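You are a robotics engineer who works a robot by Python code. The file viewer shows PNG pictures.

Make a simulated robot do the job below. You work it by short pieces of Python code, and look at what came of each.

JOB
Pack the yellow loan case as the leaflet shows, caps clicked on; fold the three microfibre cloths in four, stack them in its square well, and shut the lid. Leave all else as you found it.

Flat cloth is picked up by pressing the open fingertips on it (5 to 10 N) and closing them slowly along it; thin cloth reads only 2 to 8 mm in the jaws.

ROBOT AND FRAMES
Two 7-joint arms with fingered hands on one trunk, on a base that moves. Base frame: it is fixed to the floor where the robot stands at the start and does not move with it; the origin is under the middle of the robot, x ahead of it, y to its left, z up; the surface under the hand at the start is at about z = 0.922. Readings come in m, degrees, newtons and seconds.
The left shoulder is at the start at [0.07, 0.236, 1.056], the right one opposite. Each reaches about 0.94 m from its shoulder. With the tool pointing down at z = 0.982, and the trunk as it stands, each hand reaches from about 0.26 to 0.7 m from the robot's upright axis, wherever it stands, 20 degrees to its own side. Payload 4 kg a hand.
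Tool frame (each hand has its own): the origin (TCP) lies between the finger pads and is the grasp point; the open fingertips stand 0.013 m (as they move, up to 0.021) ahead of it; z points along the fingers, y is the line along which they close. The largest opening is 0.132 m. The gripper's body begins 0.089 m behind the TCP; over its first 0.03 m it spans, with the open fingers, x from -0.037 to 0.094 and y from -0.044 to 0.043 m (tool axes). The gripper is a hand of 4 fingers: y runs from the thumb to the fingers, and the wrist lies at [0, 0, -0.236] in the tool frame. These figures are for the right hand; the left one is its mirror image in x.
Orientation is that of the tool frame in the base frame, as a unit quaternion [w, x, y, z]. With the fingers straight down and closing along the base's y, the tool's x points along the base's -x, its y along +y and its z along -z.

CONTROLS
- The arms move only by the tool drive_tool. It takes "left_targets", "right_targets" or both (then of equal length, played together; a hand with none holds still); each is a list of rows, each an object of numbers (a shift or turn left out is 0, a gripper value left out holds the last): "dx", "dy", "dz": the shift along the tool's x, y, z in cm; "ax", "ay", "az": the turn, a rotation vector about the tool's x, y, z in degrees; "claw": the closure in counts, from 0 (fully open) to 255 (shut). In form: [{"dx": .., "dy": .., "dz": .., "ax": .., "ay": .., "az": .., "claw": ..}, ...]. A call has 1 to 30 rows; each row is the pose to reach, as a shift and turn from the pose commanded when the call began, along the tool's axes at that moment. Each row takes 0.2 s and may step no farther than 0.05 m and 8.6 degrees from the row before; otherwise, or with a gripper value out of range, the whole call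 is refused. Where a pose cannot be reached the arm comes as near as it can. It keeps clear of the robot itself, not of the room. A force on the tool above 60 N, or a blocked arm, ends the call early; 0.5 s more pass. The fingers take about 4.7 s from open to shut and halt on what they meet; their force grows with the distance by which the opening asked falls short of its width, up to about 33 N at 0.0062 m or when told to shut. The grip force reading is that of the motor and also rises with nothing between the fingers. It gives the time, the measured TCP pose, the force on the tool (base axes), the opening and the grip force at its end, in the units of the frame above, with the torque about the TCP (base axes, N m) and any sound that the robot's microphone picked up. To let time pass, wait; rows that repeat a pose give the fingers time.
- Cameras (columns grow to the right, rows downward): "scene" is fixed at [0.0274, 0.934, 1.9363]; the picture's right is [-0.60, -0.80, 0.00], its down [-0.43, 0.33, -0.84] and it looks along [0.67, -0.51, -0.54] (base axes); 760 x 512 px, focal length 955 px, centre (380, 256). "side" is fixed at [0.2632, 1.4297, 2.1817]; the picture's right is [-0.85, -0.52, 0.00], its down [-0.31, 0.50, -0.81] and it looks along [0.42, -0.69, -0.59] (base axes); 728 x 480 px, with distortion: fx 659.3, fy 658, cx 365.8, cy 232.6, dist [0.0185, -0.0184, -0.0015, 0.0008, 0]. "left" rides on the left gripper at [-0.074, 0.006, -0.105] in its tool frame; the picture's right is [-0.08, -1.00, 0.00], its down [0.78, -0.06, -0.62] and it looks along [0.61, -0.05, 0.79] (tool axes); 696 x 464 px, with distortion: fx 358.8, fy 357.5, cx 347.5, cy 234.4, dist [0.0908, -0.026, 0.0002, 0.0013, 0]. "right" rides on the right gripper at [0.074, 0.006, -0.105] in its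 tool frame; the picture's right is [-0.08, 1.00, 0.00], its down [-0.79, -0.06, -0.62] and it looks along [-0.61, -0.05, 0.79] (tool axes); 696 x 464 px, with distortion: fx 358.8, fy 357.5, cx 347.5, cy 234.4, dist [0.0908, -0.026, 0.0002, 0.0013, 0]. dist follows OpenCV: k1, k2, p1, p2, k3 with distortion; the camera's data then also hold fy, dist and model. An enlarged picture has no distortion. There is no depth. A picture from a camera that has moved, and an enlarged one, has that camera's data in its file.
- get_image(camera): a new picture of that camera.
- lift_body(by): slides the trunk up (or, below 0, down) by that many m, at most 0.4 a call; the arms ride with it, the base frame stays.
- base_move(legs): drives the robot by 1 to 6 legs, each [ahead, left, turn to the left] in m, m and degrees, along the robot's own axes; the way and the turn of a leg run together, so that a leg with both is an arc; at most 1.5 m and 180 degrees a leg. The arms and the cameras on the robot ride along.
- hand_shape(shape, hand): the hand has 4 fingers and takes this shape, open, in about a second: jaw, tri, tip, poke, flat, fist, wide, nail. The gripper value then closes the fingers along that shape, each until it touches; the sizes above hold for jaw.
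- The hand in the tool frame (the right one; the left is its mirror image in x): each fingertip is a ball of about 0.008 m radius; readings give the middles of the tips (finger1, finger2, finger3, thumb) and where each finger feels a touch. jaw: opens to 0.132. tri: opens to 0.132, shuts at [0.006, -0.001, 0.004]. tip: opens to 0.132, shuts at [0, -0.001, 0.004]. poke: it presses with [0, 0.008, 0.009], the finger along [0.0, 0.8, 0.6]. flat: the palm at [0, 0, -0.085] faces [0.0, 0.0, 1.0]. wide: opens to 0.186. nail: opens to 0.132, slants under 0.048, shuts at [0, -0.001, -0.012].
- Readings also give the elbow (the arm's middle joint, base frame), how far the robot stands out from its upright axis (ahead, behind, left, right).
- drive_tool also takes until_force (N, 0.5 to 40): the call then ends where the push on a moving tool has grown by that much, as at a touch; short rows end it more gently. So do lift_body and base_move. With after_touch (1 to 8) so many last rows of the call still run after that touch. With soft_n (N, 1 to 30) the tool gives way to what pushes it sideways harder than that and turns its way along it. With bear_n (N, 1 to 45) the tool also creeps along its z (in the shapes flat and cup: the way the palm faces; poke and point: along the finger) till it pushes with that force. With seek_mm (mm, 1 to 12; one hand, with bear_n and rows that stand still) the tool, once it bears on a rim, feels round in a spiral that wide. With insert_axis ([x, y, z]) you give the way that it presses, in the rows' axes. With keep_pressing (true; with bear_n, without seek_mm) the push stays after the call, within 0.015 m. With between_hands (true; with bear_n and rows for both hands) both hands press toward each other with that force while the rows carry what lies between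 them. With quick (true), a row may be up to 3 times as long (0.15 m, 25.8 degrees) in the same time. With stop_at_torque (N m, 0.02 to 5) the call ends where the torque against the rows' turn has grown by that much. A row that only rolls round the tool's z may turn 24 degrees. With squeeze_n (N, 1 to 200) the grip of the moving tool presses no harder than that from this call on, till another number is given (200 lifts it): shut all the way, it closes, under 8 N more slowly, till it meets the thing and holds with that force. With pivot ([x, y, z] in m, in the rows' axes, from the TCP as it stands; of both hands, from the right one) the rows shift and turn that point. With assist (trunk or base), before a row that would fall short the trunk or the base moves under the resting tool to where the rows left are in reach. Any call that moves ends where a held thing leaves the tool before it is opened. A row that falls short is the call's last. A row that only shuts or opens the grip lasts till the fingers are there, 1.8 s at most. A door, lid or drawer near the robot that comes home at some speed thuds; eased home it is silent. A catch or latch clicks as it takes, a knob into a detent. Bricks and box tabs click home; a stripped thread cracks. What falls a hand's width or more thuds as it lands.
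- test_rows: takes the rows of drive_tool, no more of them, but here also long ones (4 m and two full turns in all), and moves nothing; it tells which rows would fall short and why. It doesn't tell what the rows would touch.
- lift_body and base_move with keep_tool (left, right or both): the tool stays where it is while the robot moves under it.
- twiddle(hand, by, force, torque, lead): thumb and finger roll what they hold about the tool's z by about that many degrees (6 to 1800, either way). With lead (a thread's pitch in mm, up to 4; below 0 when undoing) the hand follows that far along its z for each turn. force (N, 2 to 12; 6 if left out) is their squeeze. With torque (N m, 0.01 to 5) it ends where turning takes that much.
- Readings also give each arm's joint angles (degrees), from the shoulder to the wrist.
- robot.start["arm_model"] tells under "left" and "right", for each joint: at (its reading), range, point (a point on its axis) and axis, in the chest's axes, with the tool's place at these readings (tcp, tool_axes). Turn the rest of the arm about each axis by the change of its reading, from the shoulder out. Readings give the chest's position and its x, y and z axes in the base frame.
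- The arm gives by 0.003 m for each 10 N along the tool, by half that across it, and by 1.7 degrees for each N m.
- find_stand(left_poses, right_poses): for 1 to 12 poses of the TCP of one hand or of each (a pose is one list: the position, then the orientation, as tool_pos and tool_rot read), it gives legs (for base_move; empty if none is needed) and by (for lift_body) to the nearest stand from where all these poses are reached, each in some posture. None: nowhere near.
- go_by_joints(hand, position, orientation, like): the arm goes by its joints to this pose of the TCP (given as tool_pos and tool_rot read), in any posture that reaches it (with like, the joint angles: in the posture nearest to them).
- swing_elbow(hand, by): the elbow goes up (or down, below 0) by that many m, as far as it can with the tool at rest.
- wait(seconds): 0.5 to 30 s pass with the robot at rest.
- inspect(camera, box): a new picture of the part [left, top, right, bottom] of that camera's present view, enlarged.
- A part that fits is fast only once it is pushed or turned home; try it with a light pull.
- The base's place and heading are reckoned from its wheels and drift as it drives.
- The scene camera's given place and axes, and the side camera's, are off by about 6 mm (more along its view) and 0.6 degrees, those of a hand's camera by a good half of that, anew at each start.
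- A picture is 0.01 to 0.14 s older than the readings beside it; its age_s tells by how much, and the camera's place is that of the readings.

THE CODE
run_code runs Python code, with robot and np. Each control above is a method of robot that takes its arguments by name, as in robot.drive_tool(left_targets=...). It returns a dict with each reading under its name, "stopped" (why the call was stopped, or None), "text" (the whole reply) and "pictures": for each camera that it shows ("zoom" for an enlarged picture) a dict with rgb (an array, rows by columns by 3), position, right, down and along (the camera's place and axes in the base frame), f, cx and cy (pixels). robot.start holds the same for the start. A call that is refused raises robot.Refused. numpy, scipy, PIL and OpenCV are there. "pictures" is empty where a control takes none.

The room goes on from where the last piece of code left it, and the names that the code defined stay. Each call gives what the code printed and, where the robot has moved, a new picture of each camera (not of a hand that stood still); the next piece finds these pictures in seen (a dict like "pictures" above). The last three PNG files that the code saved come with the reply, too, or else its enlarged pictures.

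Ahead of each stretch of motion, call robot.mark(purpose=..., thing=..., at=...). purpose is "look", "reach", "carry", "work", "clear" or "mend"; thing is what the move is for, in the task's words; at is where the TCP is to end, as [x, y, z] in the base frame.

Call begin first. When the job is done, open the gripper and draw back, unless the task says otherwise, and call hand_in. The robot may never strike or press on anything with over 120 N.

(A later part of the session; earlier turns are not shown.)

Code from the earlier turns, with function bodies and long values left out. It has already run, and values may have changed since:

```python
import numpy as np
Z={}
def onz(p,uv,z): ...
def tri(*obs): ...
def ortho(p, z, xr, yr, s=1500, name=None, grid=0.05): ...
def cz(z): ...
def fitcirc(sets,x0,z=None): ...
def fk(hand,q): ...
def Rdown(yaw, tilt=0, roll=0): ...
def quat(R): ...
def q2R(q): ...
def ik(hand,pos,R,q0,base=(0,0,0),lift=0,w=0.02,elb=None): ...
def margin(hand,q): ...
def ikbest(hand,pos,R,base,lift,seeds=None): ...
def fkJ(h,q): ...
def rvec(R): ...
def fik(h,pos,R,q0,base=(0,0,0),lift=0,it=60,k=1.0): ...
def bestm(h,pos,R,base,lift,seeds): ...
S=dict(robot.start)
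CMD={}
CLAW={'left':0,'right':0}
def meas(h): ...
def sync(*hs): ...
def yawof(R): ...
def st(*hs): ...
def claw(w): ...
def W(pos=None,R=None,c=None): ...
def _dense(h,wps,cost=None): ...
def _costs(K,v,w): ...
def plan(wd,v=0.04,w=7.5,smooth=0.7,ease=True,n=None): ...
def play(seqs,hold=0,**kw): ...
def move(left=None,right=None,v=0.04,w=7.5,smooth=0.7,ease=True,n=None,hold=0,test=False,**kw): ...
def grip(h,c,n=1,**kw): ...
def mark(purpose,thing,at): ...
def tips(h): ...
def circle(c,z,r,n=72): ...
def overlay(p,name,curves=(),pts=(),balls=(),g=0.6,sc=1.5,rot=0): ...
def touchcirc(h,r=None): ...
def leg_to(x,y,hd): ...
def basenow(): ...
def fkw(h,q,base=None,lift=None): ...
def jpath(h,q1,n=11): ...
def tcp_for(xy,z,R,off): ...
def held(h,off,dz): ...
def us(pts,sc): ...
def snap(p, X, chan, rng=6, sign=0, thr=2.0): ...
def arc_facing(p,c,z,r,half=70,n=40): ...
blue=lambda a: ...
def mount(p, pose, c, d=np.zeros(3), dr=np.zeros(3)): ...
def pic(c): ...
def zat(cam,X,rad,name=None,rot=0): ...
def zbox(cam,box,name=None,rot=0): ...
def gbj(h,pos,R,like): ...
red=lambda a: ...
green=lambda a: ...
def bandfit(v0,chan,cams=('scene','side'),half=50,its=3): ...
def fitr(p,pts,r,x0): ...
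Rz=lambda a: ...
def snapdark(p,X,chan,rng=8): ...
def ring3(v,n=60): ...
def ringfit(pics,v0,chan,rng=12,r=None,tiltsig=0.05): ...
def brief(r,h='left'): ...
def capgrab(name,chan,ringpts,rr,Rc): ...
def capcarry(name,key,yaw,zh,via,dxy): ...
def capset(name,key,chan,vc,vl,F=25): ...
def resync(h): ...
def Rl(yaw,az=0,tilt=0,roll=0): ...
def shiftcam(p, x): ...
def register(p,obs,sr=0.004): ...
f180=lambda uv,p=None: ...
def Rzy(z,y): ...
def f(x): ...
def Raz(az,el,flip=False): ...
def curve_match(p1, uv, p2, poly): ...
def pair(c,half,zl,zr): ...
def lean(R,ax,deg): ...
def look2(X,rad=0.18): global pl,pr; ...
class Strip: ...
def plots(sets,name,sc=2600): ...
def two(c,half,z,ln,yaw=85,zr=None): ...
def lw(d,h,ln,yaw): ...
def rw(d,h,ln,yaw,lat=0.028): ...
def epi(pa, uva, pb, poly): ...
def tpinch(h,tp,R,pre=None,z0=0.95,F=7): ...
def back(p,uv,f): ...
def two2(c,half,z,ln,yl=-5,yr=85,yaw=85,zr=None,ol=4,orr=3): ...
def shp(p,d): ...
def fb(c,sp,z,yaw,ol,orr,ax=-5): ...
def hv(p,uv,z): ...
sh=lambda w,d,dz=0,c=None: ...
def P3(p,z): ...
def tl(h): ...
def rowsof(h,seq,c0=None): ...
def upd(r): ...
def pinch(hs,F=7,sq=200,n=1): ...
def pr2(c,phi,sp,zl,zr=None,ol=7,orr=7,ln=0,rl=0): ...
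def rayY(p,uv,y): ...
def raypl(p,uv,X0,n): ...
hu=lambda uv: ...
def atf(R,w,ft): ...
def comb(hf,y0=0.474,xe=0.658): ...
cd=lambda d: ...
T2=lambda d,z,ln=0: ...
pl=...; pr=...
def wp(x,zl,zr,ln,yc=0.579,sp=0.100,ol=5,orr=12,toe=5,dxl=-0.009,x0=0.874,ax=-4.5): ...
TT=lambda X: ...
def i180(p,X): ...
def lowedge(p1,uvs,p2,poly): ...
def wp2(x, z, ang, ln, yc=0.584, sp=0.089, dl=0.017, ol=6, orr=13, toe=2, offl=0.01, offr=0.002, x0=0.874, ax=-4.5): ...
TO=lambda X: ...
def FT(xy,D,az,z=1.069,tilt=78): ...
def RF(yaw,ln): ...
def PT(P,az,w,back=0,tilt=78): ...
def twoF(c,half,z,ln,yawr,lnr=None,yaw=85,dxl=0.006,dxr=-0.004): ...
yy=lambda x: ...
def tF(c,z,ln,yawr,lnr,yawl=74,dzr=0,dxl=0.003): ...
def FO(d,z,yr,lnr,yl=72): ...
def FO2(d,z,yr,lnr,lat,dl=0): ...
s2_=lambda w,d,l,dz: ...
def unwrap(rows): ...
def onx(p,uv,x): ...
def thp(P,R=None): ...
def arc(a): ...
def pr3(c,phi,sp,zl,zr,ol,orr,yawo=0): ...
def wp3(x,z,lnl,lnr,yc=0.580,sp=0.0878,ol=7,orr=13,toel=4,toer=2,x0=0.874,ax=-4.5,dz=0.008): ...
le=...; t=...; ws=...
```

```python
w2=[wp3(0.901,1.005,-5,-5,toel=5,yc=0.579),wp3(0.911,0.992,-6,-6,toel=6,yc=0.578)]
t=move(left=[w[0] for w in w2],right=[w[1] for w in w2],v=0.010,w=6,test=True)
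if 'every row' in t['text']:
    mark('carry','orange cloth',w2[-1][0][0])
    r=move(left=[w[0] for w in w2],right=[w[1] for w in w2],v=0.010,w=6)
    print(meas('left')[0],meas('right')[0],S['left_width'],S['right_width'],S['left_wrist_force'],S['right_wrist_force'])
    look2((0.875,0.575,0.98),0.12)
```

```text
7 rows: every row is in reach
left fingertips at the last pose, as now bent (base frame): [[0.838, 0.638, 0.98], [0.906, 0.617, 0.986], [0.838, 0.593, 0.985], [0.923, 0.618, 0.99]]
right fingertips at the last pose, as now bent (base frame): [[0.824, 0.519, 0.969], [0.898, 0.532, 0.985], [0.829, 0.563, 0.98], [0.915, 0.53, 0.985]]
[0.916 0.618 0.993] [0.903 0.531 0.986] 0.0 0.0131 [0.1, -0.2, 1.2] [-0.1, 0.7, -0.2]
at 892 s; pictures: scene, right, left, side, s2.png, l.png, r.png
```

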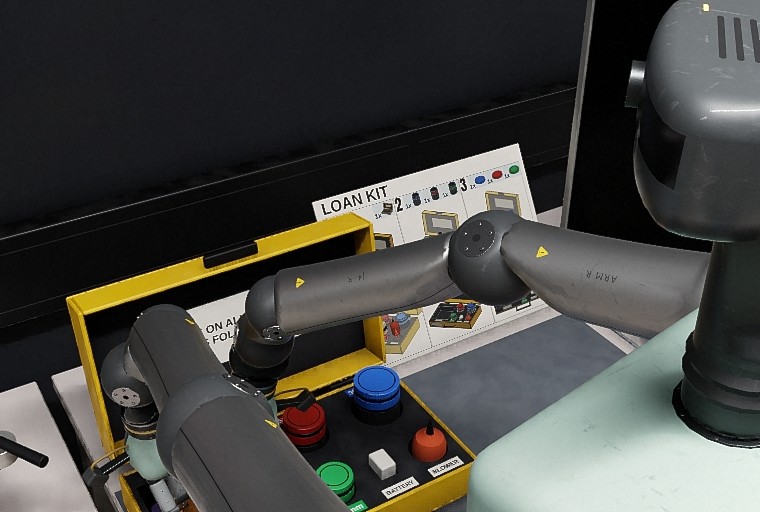

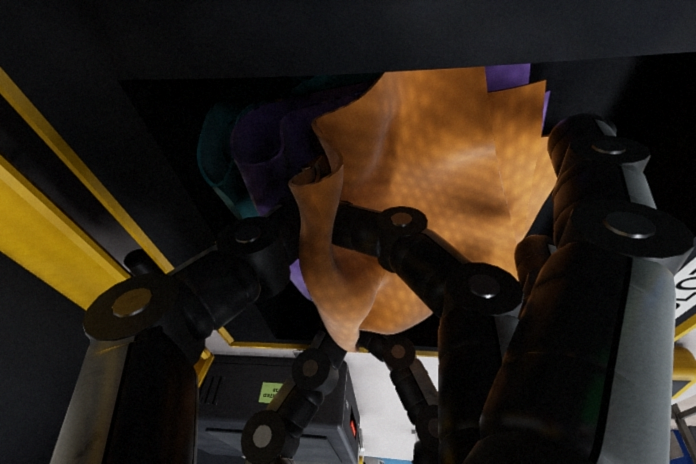

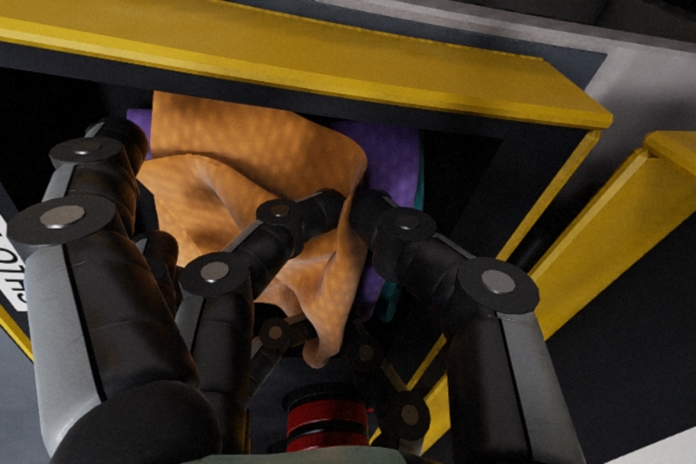

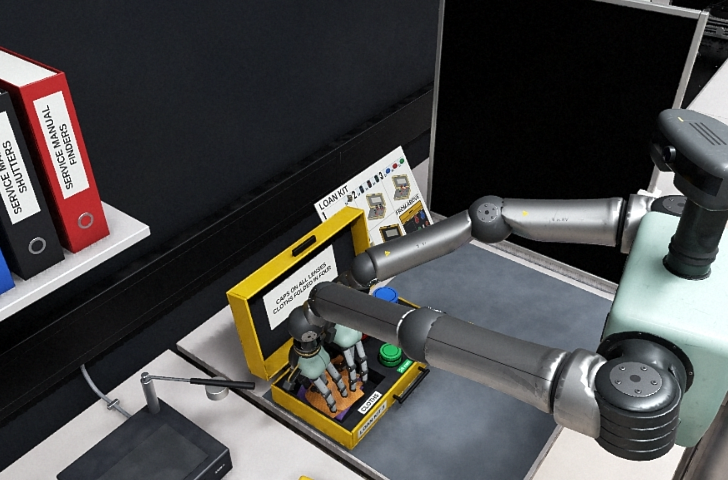

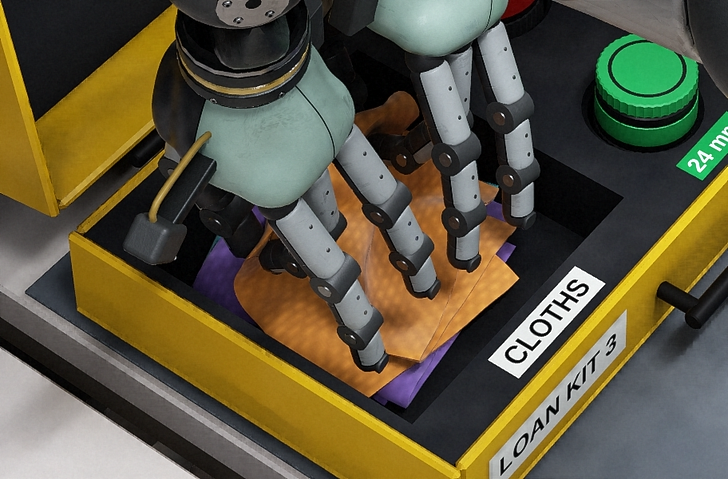

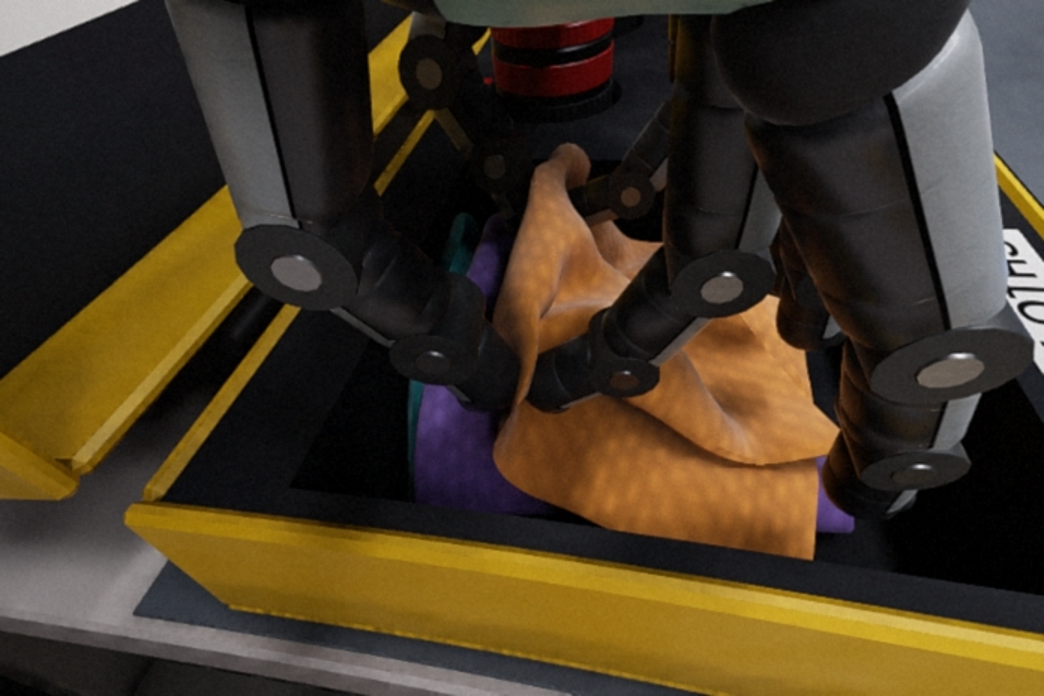

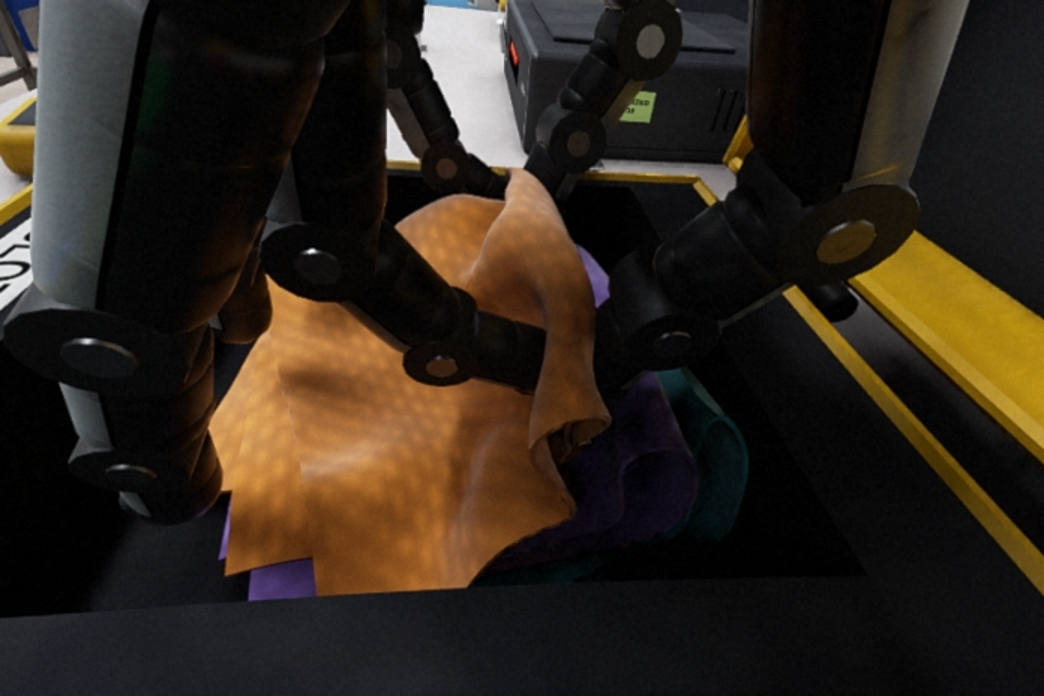

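```python
a0,b0=wp3(0.911,0.987,-7,-6,toel=6,yc=0.578)
def wc(w,dz,c,dx=0): return W(w[0]+[dx,0,dz],w[1],c)
t=move(left=[a0],right=[b0],v=0.008,test=True)
if 'every row' not in t['text']: a0,b0=W(*CMD['left'],255),W(*CMD['right'],255)
else:
    mark('carry','orange cloth',a0[0]); r=move(left=[a0],right=[b0],v=0.006)
mark('clear','orange cloth',a0[0]+[-0.01,0,0.06])
r=upd(robot.drive_tool(left_targets=[{'claw':claw(0.018)}],right_targets=[{'claw':claw(0.028)}]));CLAW['left']=claw(0.018);CLAW['right']=claw(0.028)
print(r['stopped'],S['left_width'],S['right_width'])
look2((0.875,0.575,0.98),0.12)
```

```text
1 rows: every row is in reach
left fingertips at the last pose, as now bent (base frame): [[0.838, 0.638, 0.973], [0.906, 0.617, 0.981], [0.838, 0.593, 0.979], [0.923, 0.618, 0.985]]
right fingertips at the last pose, as now bent (base frame): [[0.824, 0.519, 0.964], [0.898, 0.532, 0.98], [0.829, 0.563, 0.975], [0.915, 0.53, 0.98]]
None 0.0197 0.0289
at 894 s; pictures: scene, right, left, side, s2.png, l.png, r.png
```

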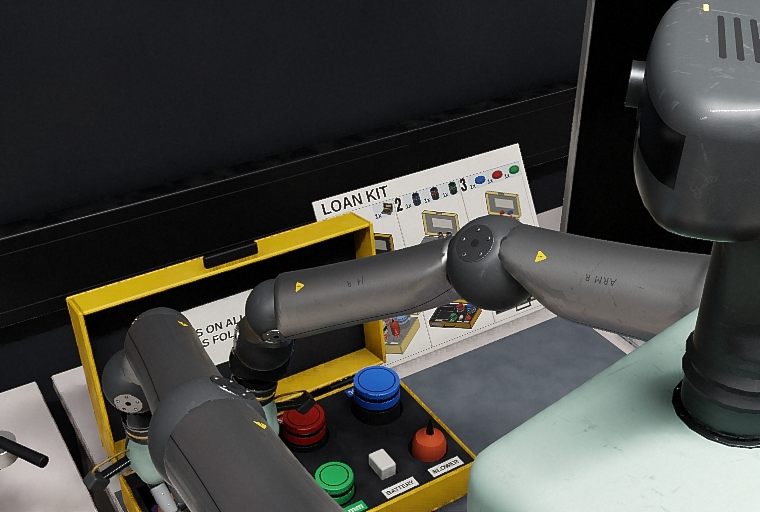

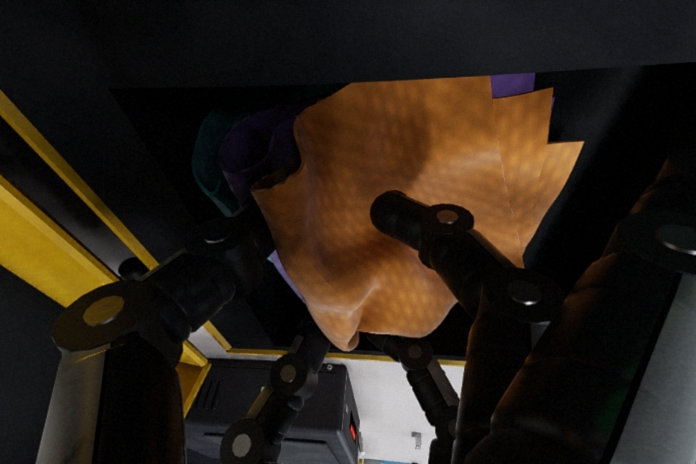

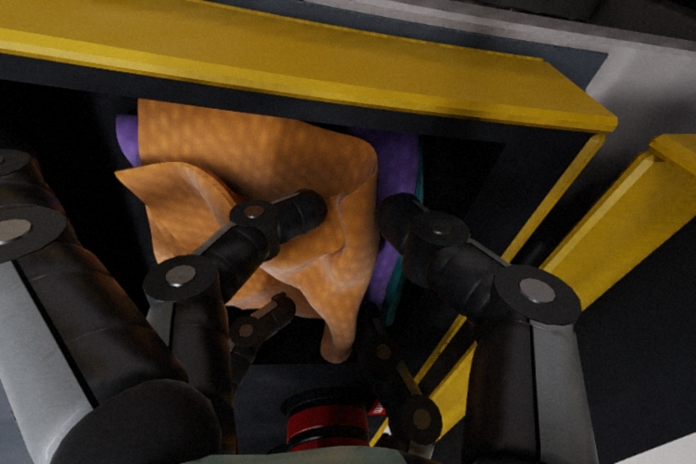

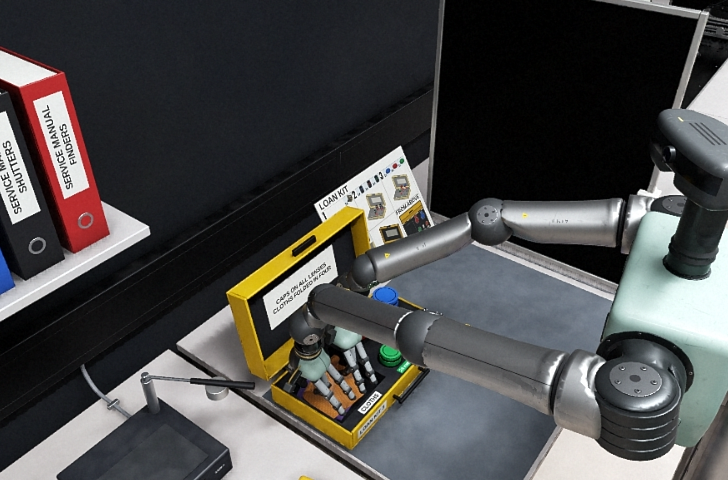

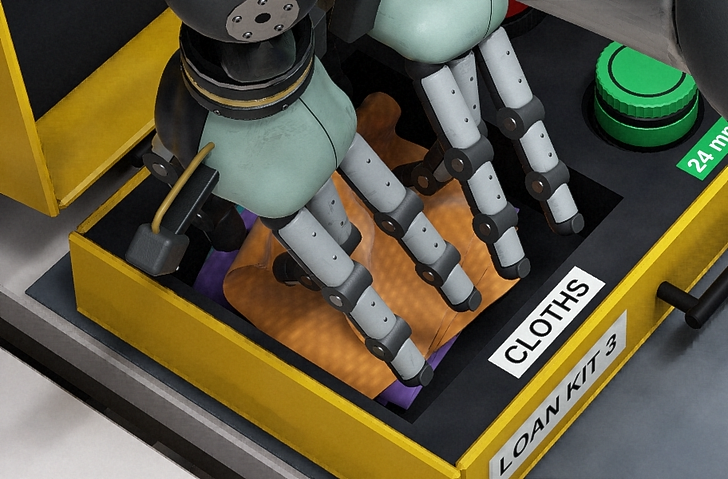

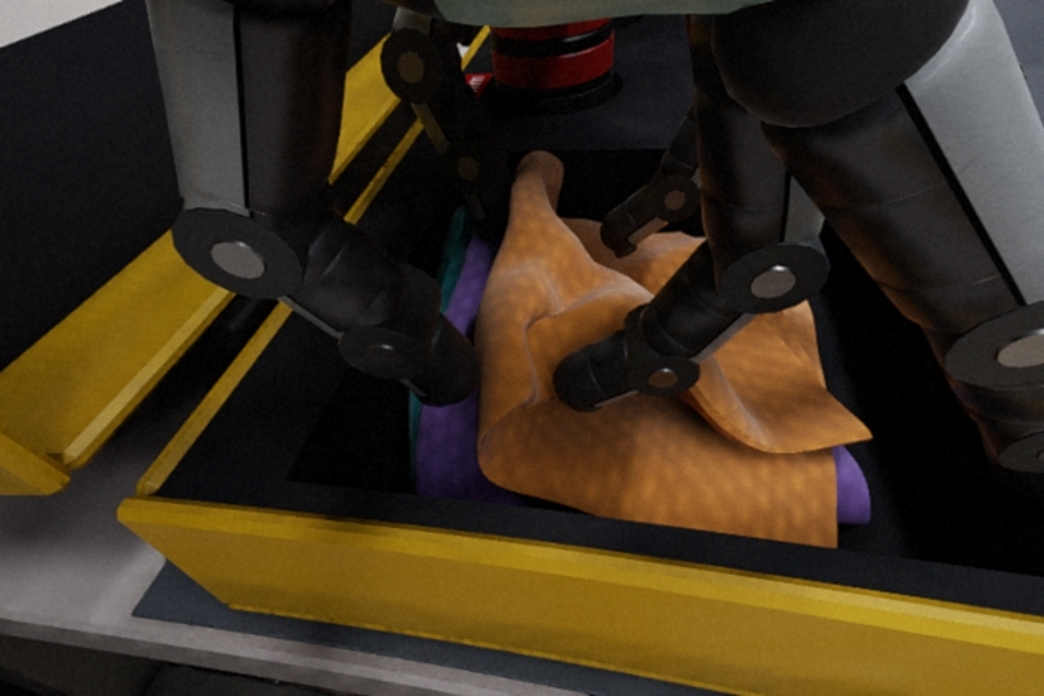

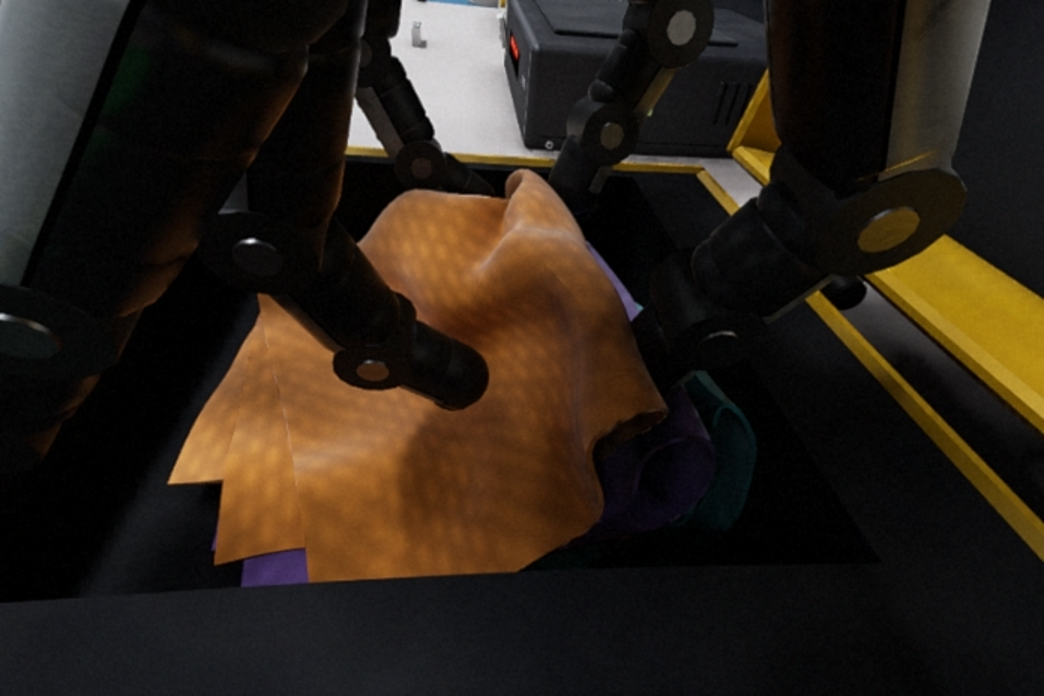

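```python
sync()
pL,RLc=CMD['left'];pRr,RRc=CMD['right']
aL,_=wp3(0.885,1.075,-2,0,toel=2,yc=0.590);_,bR=wp3(0.865,1.07,0,2,yc=0.572)
Lw=[W(pL+[-0.003,0.002,0.035],RLc,claw(0.018)),W(aL[0],aL[1],claw(0.016))]
Rw=[W(pRr+[-0.003,0,0.035],RRc,claw(0.028)),W(bR[0],bR[1],claw(0.016))]
mark('clear','orange cloth',aL[0])
r=move(left=Lw,right=Rw,v=0.016)
print(meas('left')[0],meas('right')[0],S['left_width'],S['right_width'],S['left_wrist_force'],S['right_wrist_force'])
look2((0.875,0.575,0.97),0.11)
ortho(pl,0.958,(0.77,0.99),(0.46,0.68),3800,'ol.png',0.02)
ortho(pr,0.958,(0.77,0.99),(0.46,0.68),3800,'or.png',0.02)
Z['s2']=zat('side',np.array([0.875,0.575,0.97]),0.11,'s2.png')
```

```text
[0.887 0.632 1.076] [0.858 0.529 1.061] 0.0173 0.0158 [0.0, -0.3, 0.9] [0.0, 0.6, -0.2]
at 897 s; pictures: scene, right, left, side, ol.png, or.png, s2.png
```

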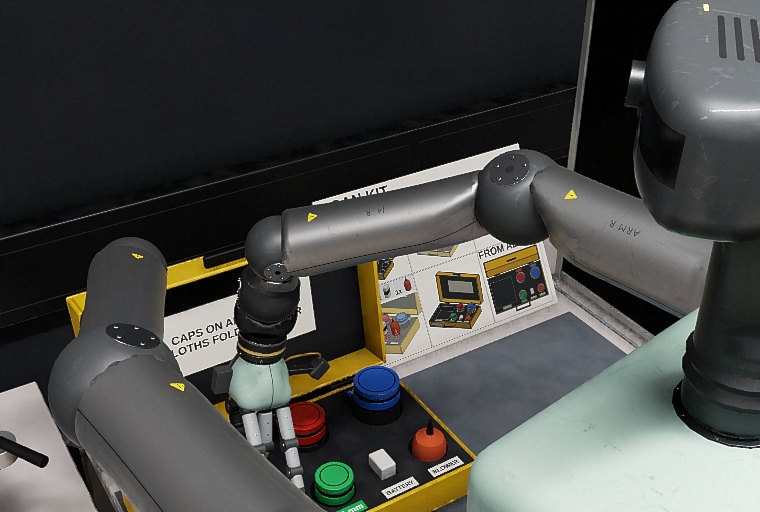

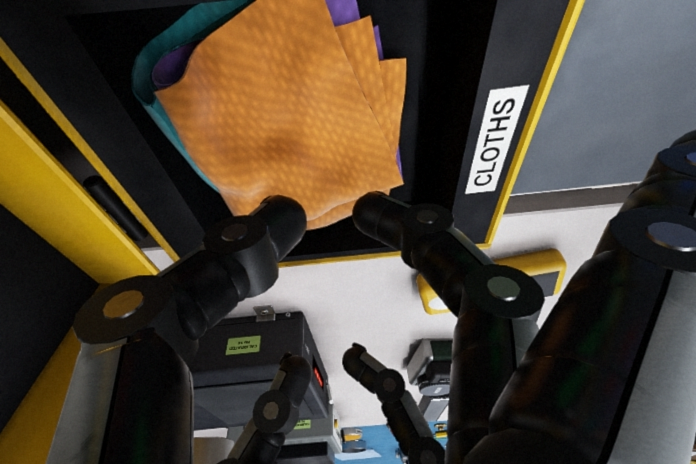

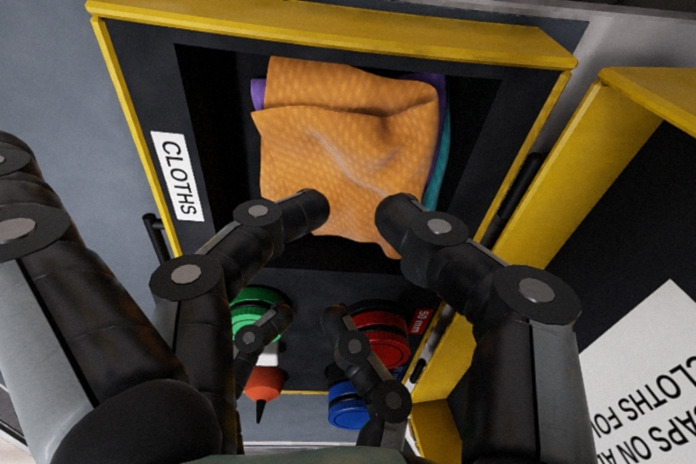

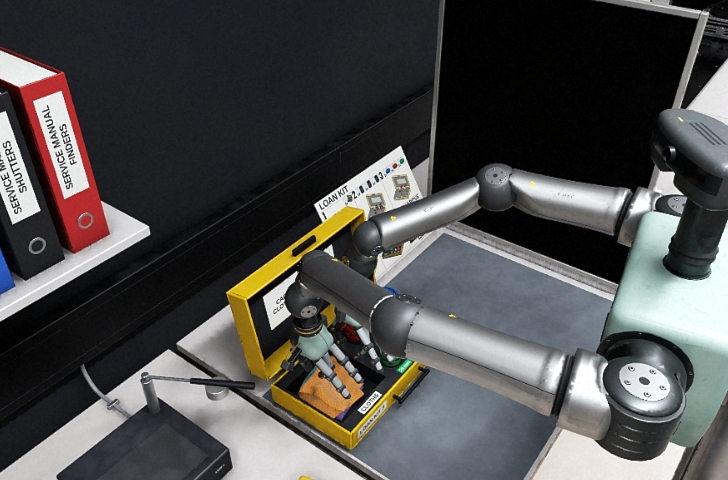

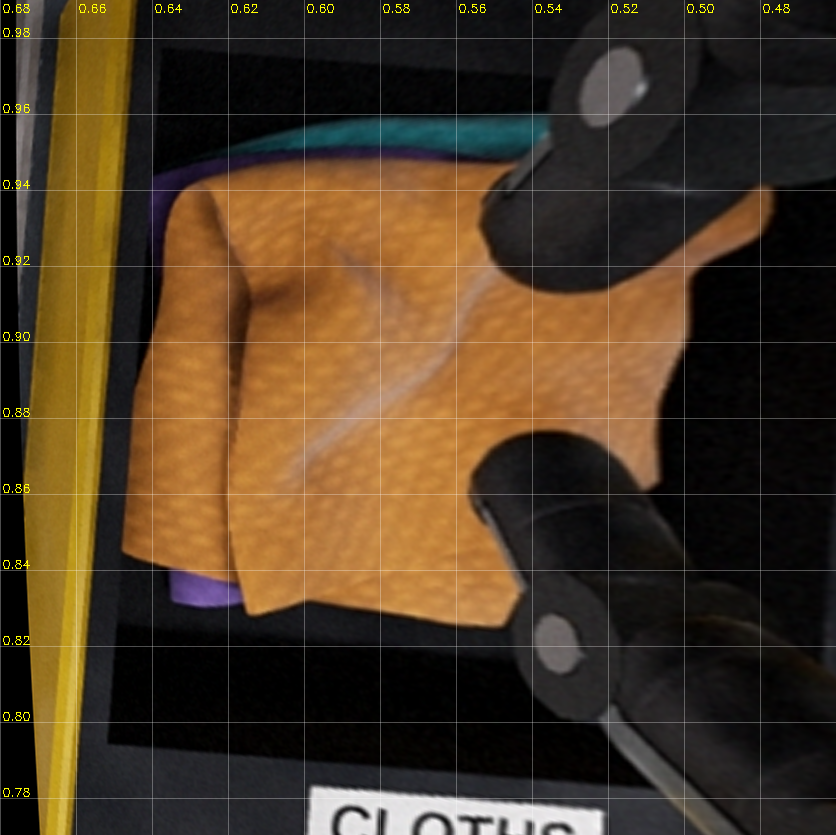

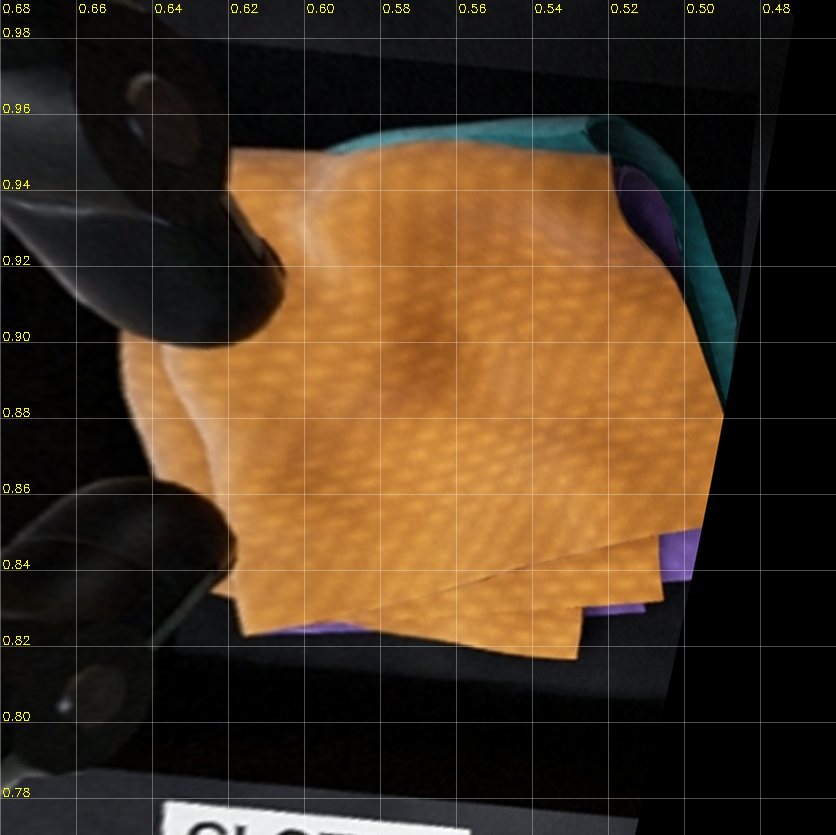

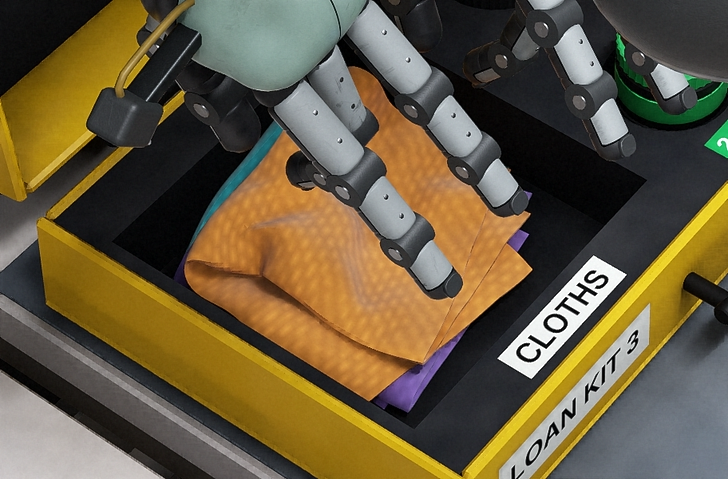

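```python
print('L crease end',tri((pl,(251,113)),(pr,(403,184))))
print('L crease end',tri((pl,(251,113)),(Z['s2'],(424,364))))
print('c3',tri((pr,(406,58)),(Z['s2'],(532,267))))
print('c2',tri((pr,(371,16)),(Z['s2'],(532,214))))
print('fold R top',tri((pr,(155,92)),(pl,(395,258))))
print('TL',[onz(pl,(312,233),z).round(3) for z in (0.95,0.96,0.97)])
Z['a']=zat('left',np.array([0.885,0.53,0.96]),0.075,'a.png',180)
Z['b']=zat('right',np.array([0.885,0.55,0.96]),0.085,'b.png',180)
Z['c']=zat('side',np.array([0.87,0.53,0.965]),0.06,'c.png')
print(S['right_joint angles'],S['left_joint angles'],S['chest position'])
```

```text
L crease end (array([0.826, 0.615, 0.959]), array([0.003, 0.003]))
L crease end (array([0.825, 0.606, 0.947]), array([0.002, 0.002]))
c3 (array([0.814, 0.533, 0.948]), array([0.001, 0.001]))
c2 (array([0.83 , 0.508, 0.95 ]), array([0.002, 0.002]))
fold R top (array([0.931, 0.508, 0.985]), array([0.002, 0.002]))
TL [array([0.861, 0.501, 0.95 ]), array([0.862, 0.511, 0.96 ]), array([0.863, 0.521, 0.97 ])]
[92.0, 3.5, -118.5, 53.1, -56.0, 25.7, -22.8] [91.3, 4.3, -117.1, 41.5, -66.0, 25.6, -53.3] [0.2045, 0.5002, 1.461]
at 897 s; pictures: a.png, b.png, c.png
```

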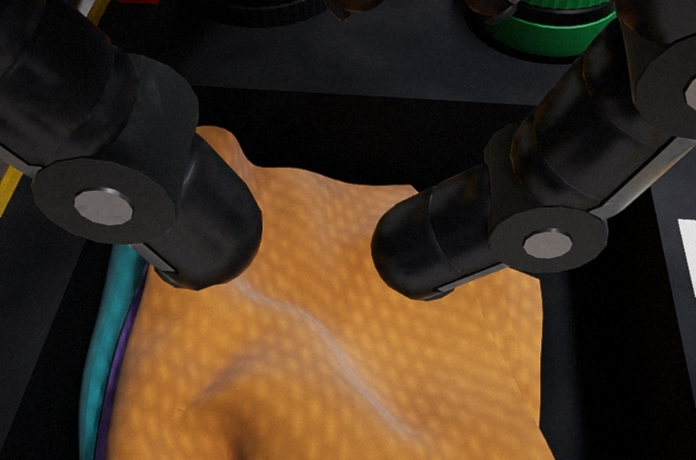

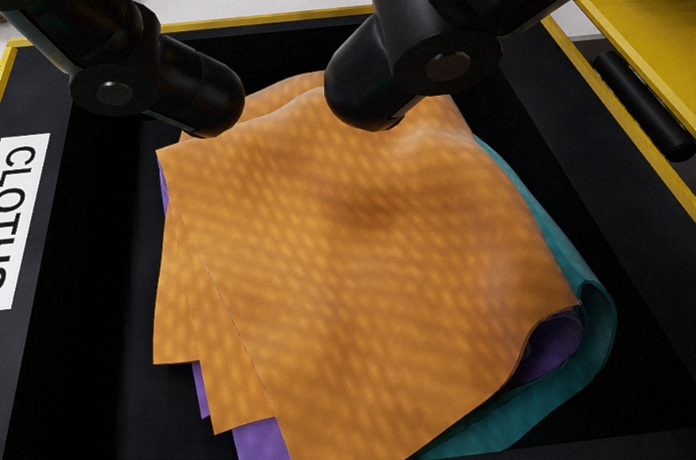

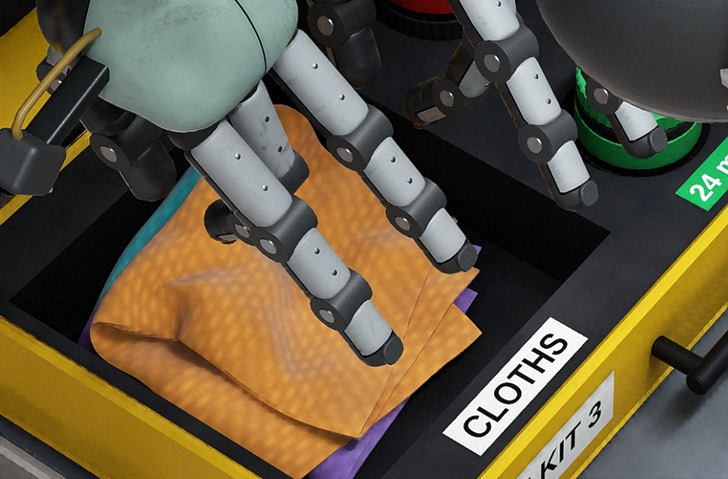

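```python
gW=np.array([np.sin(np.radians(4.5)),np.cos(np.radians(4.5)),0])
RLs=lean(Rl(87.5,-94.5,12),gW,14);RRs=lean(Rl(83.5,85.5,10),gW,14)
cL=np.array([0.844,0.600,0]);cR=np.array([0.867,0.512,0])
c13=claw(0.013)
Lw=[W(thp(cL+[0,0,1.045],RLs),RLs,c13)];Rw=[W(thp(cR+[0,0,1.04],RRs),RRs,c13)]
for w_,h in ((Lw[0],'left'),(Rw[0],'right')):
    print(h,w_[0].round(3),[(w_[0]+w_[1]@np.array(t)).round(3) for t in S[h+'_fingertips']])
t=move(left=Lw,right=Rw,v=0.016,w=6,test=True)
L2=Lw+[W(thp(cL+[0,0,0.968],RLs),RLs,c13)];R2=Rw+[W(thp(cR+[0,0,0.964],RRs),RRs,c13)]
t2=move(left=L2,right=R2,v=0.016,w=6,test=True)
```

```text
left [0.83  0.601 1.052] [array([0.733, 0.631, 1.085]), array([0.813, 0.601, 1.051]), array([0.735, 0.586, 1.094]), array([0.846, 0.6  , 1.045])]
right [0.853 0.513 1.047] [array([0.753, 0.5  , 1.079]), array([0.836, 0.515, 1.046]), array([0.761, 0.544, 1.088]), array([0.869, 0.512, 1.039])]
6 rows: every row is in reach
left fingertips at the last pose, as now bent (base frame): [[0.731, 0.63, 1.086], [0.811, 0.601, 1.053], [0.731, 0.585, 1.096], [0.844, 0.6, 1.046]]
right fingertips at the last pose, as now bent (base frame): [[0.753, 0.5, 1.079], [0.836, 0.516, 1.046], [0.76, 0.545, 1.087], [0.869, 0.512, 1.039]]
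11 rows: left hand would fall short: row 9, 10, 11 (row 9: joint 3 at its end (1 is at the shoulder); short by 0.009 m and 0.0 degrees; another posture of the arm reaches the last pose; with assist the robot looks for a place from which the rows are in reach)
right hand would fall short: row 7, 8, 9, 10, 11 (row 7: joint 3 at its end (1 is at the shoulder); short by 0.016 m and 0.0 degrees; another posture of the arm reaches the last pose; with assist the robot looks for a place from which the rows are in reach)
left fingertips at the last pose, as now bent (base frame): [[0.731, 0.63, 1.009], [0.811, 0.601, 0.976], [0.731, 0.585, 1.019], [0.844, 0.6, 0.969]]
right fingertips at the last pose, as now bent (base frame): [[0.753, 0.5, 1.003], [0.836, 0.516, 0.97], [0.761, 0.545, 1.011], [0.869, 0.512, 0.963]]
at 897 s; pictures: scene, side
```

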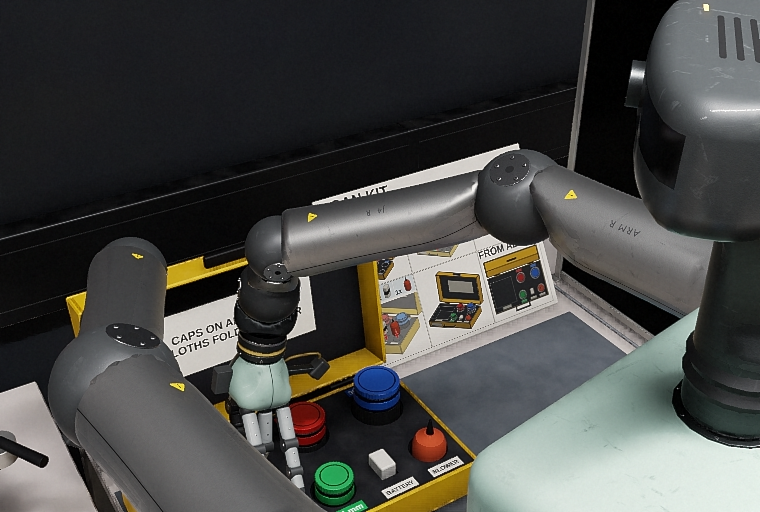

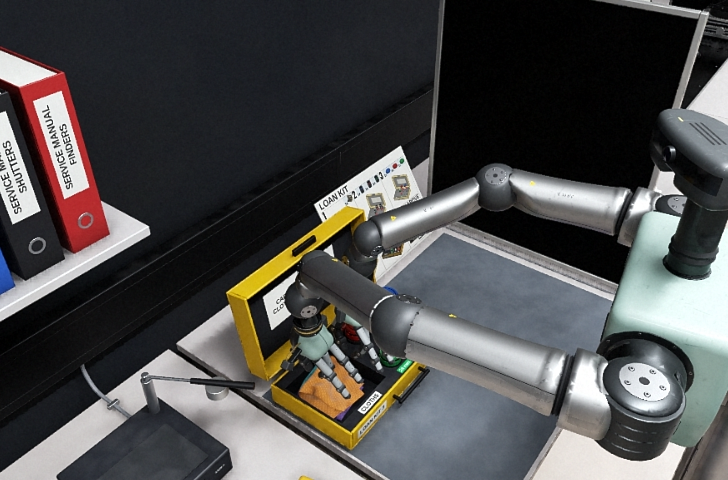

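```python
Lw=[W(thp(cL+[0,0,1.07],RLs),RLs,c13)];Rw=[W(thp(cR+[0,0,1.066],RRs),RRs,c13)]
mark('reach','orange cloth',thp(cR+[0,0,0.965],RRs))
r=move(left=Lw,right=Rw,v=0.016,w=6)
if not r['stopped']:
    r=upd(robot.lift_body(by=-0.088));sync()
    print(r['stopped'],S['chest position'],tips('left'),tips('right'),S['left_wrist_force'],S['right_wrist_force'])
look2((0.86,0.56,0.97),0.11)
```

```text
None [0.2038, 0.5003, 1.3724] [[0.732 0.63  1.024]
 [0.811 0.601 0.991]
 [0.732 0.585 1.034]
 [0.842 0.6   0.983]] [[0.754 0.5   1.017]
 [0.838 0.517 0.984]
 [0.761 0.545 1.027]
 [0.866 0.513 0.978]] [0.2, -0.1, 1.1] [-0.3, 0.6, -0.2]
at 901 s; pictures: scene, right, left, side, s2.png, l.png, r.png
```

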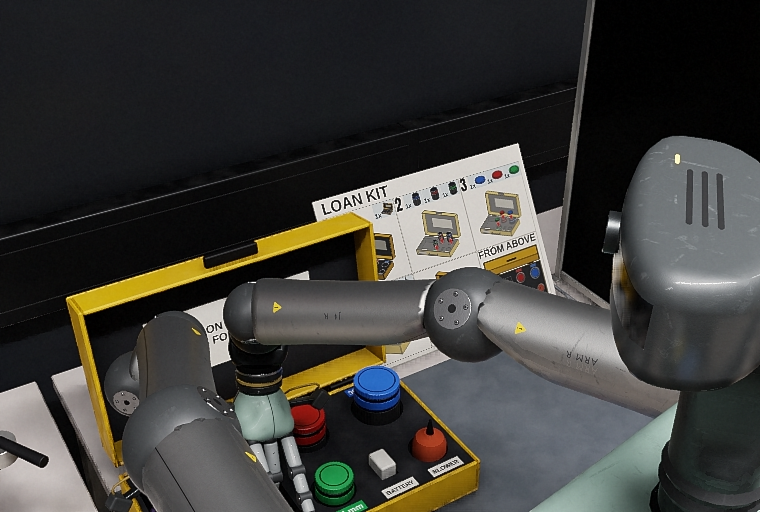

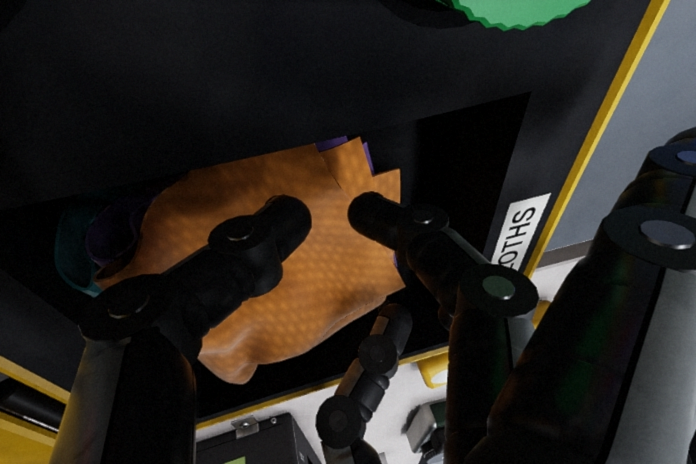

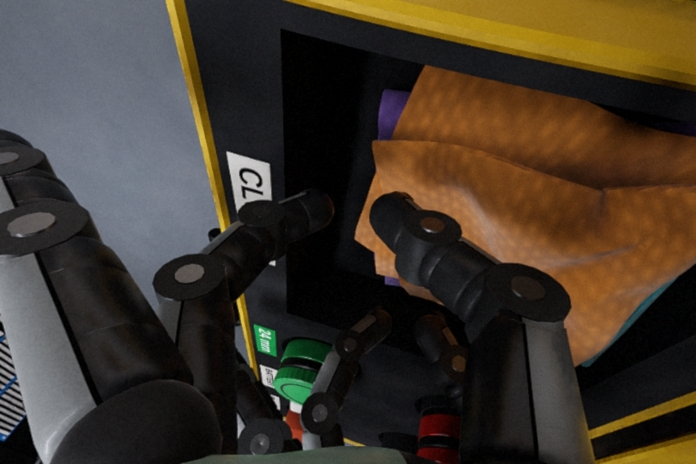

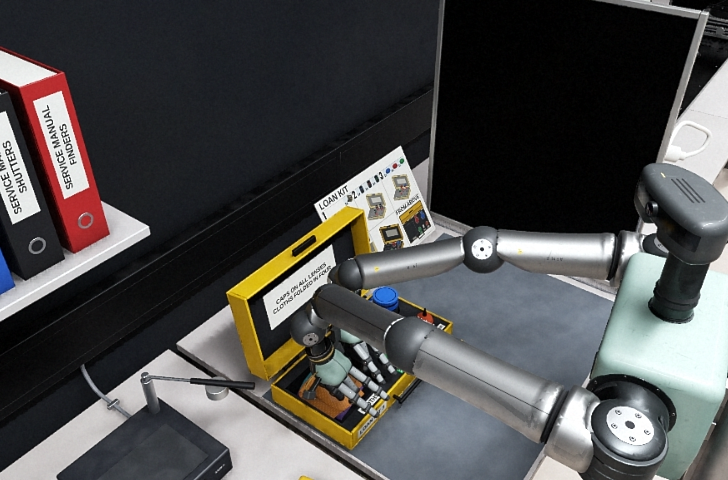

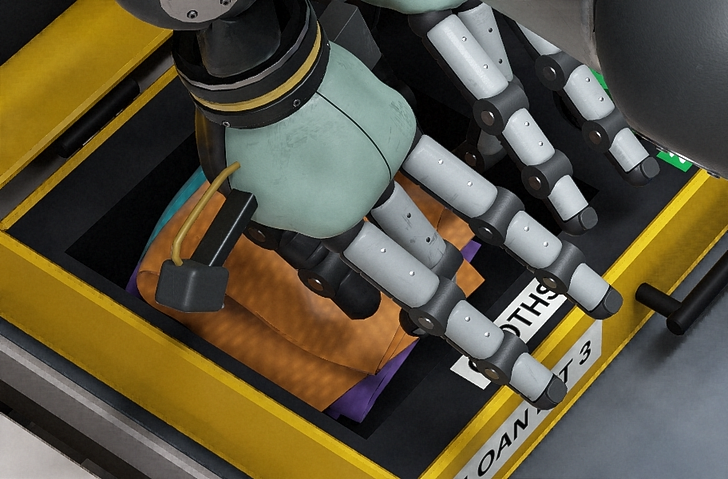

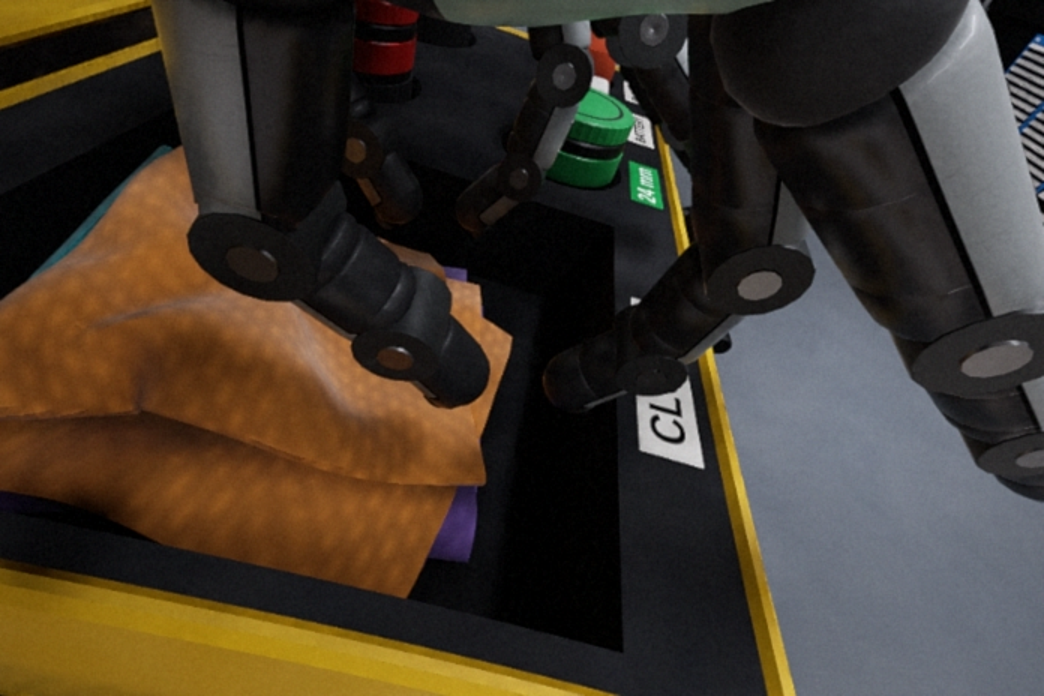

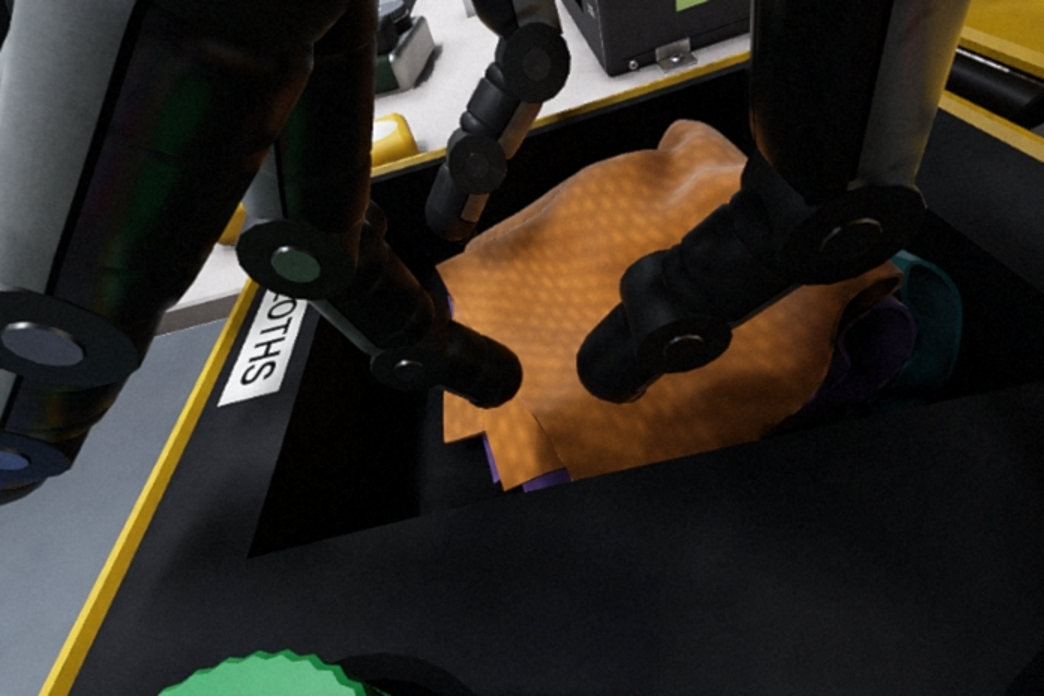

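```python
cL=np.array([0.856,0.600,0]);cR=np.array([0.868,0.513,0])
Lw=[W(thp(cL+[0,0,0.965],RLs),RLs,c13)];Rw=[W(thp(cR+[0,0,0.962],RRs),RRs,c13)]
t=move(left=Lw,right=Rw,v=0.008,test=True)
if 'every row' in t['text']:
    r=move(left=Lw,right=Rw,v=0.007)
    print(tips('left'),tips('right'),S['left_wrist_force'],S['right_wrist_force'])
    look2((0.86,0.56,0.97),0.11)
```

```text
5 rows: left hand would fall short: row 4 (row 4: joint 3 at its end (1 is at the shoulder); short by 0.003 m and 0.0 degrees; another posture of the arm reaches the last pose; with assist the robot looks for a place from which the rows are in reach)
left fingertips at the last pose, as now bent (base frame): [[0.746, 0.631, 1.004], [0.826, 0.601, 0.971], [0.746, 0.586, 1.014], [0.857, 0.6, 0.964]]
right fingertips at the last pose, as now bent (base frame): [[0.755, 0.501, 1.0], [0.84, 0.516, 0.968], [0.762, 0.545, 1.009], [0.869, 0.513, 0.962]]
at 901 s; pictures: scene, side
```

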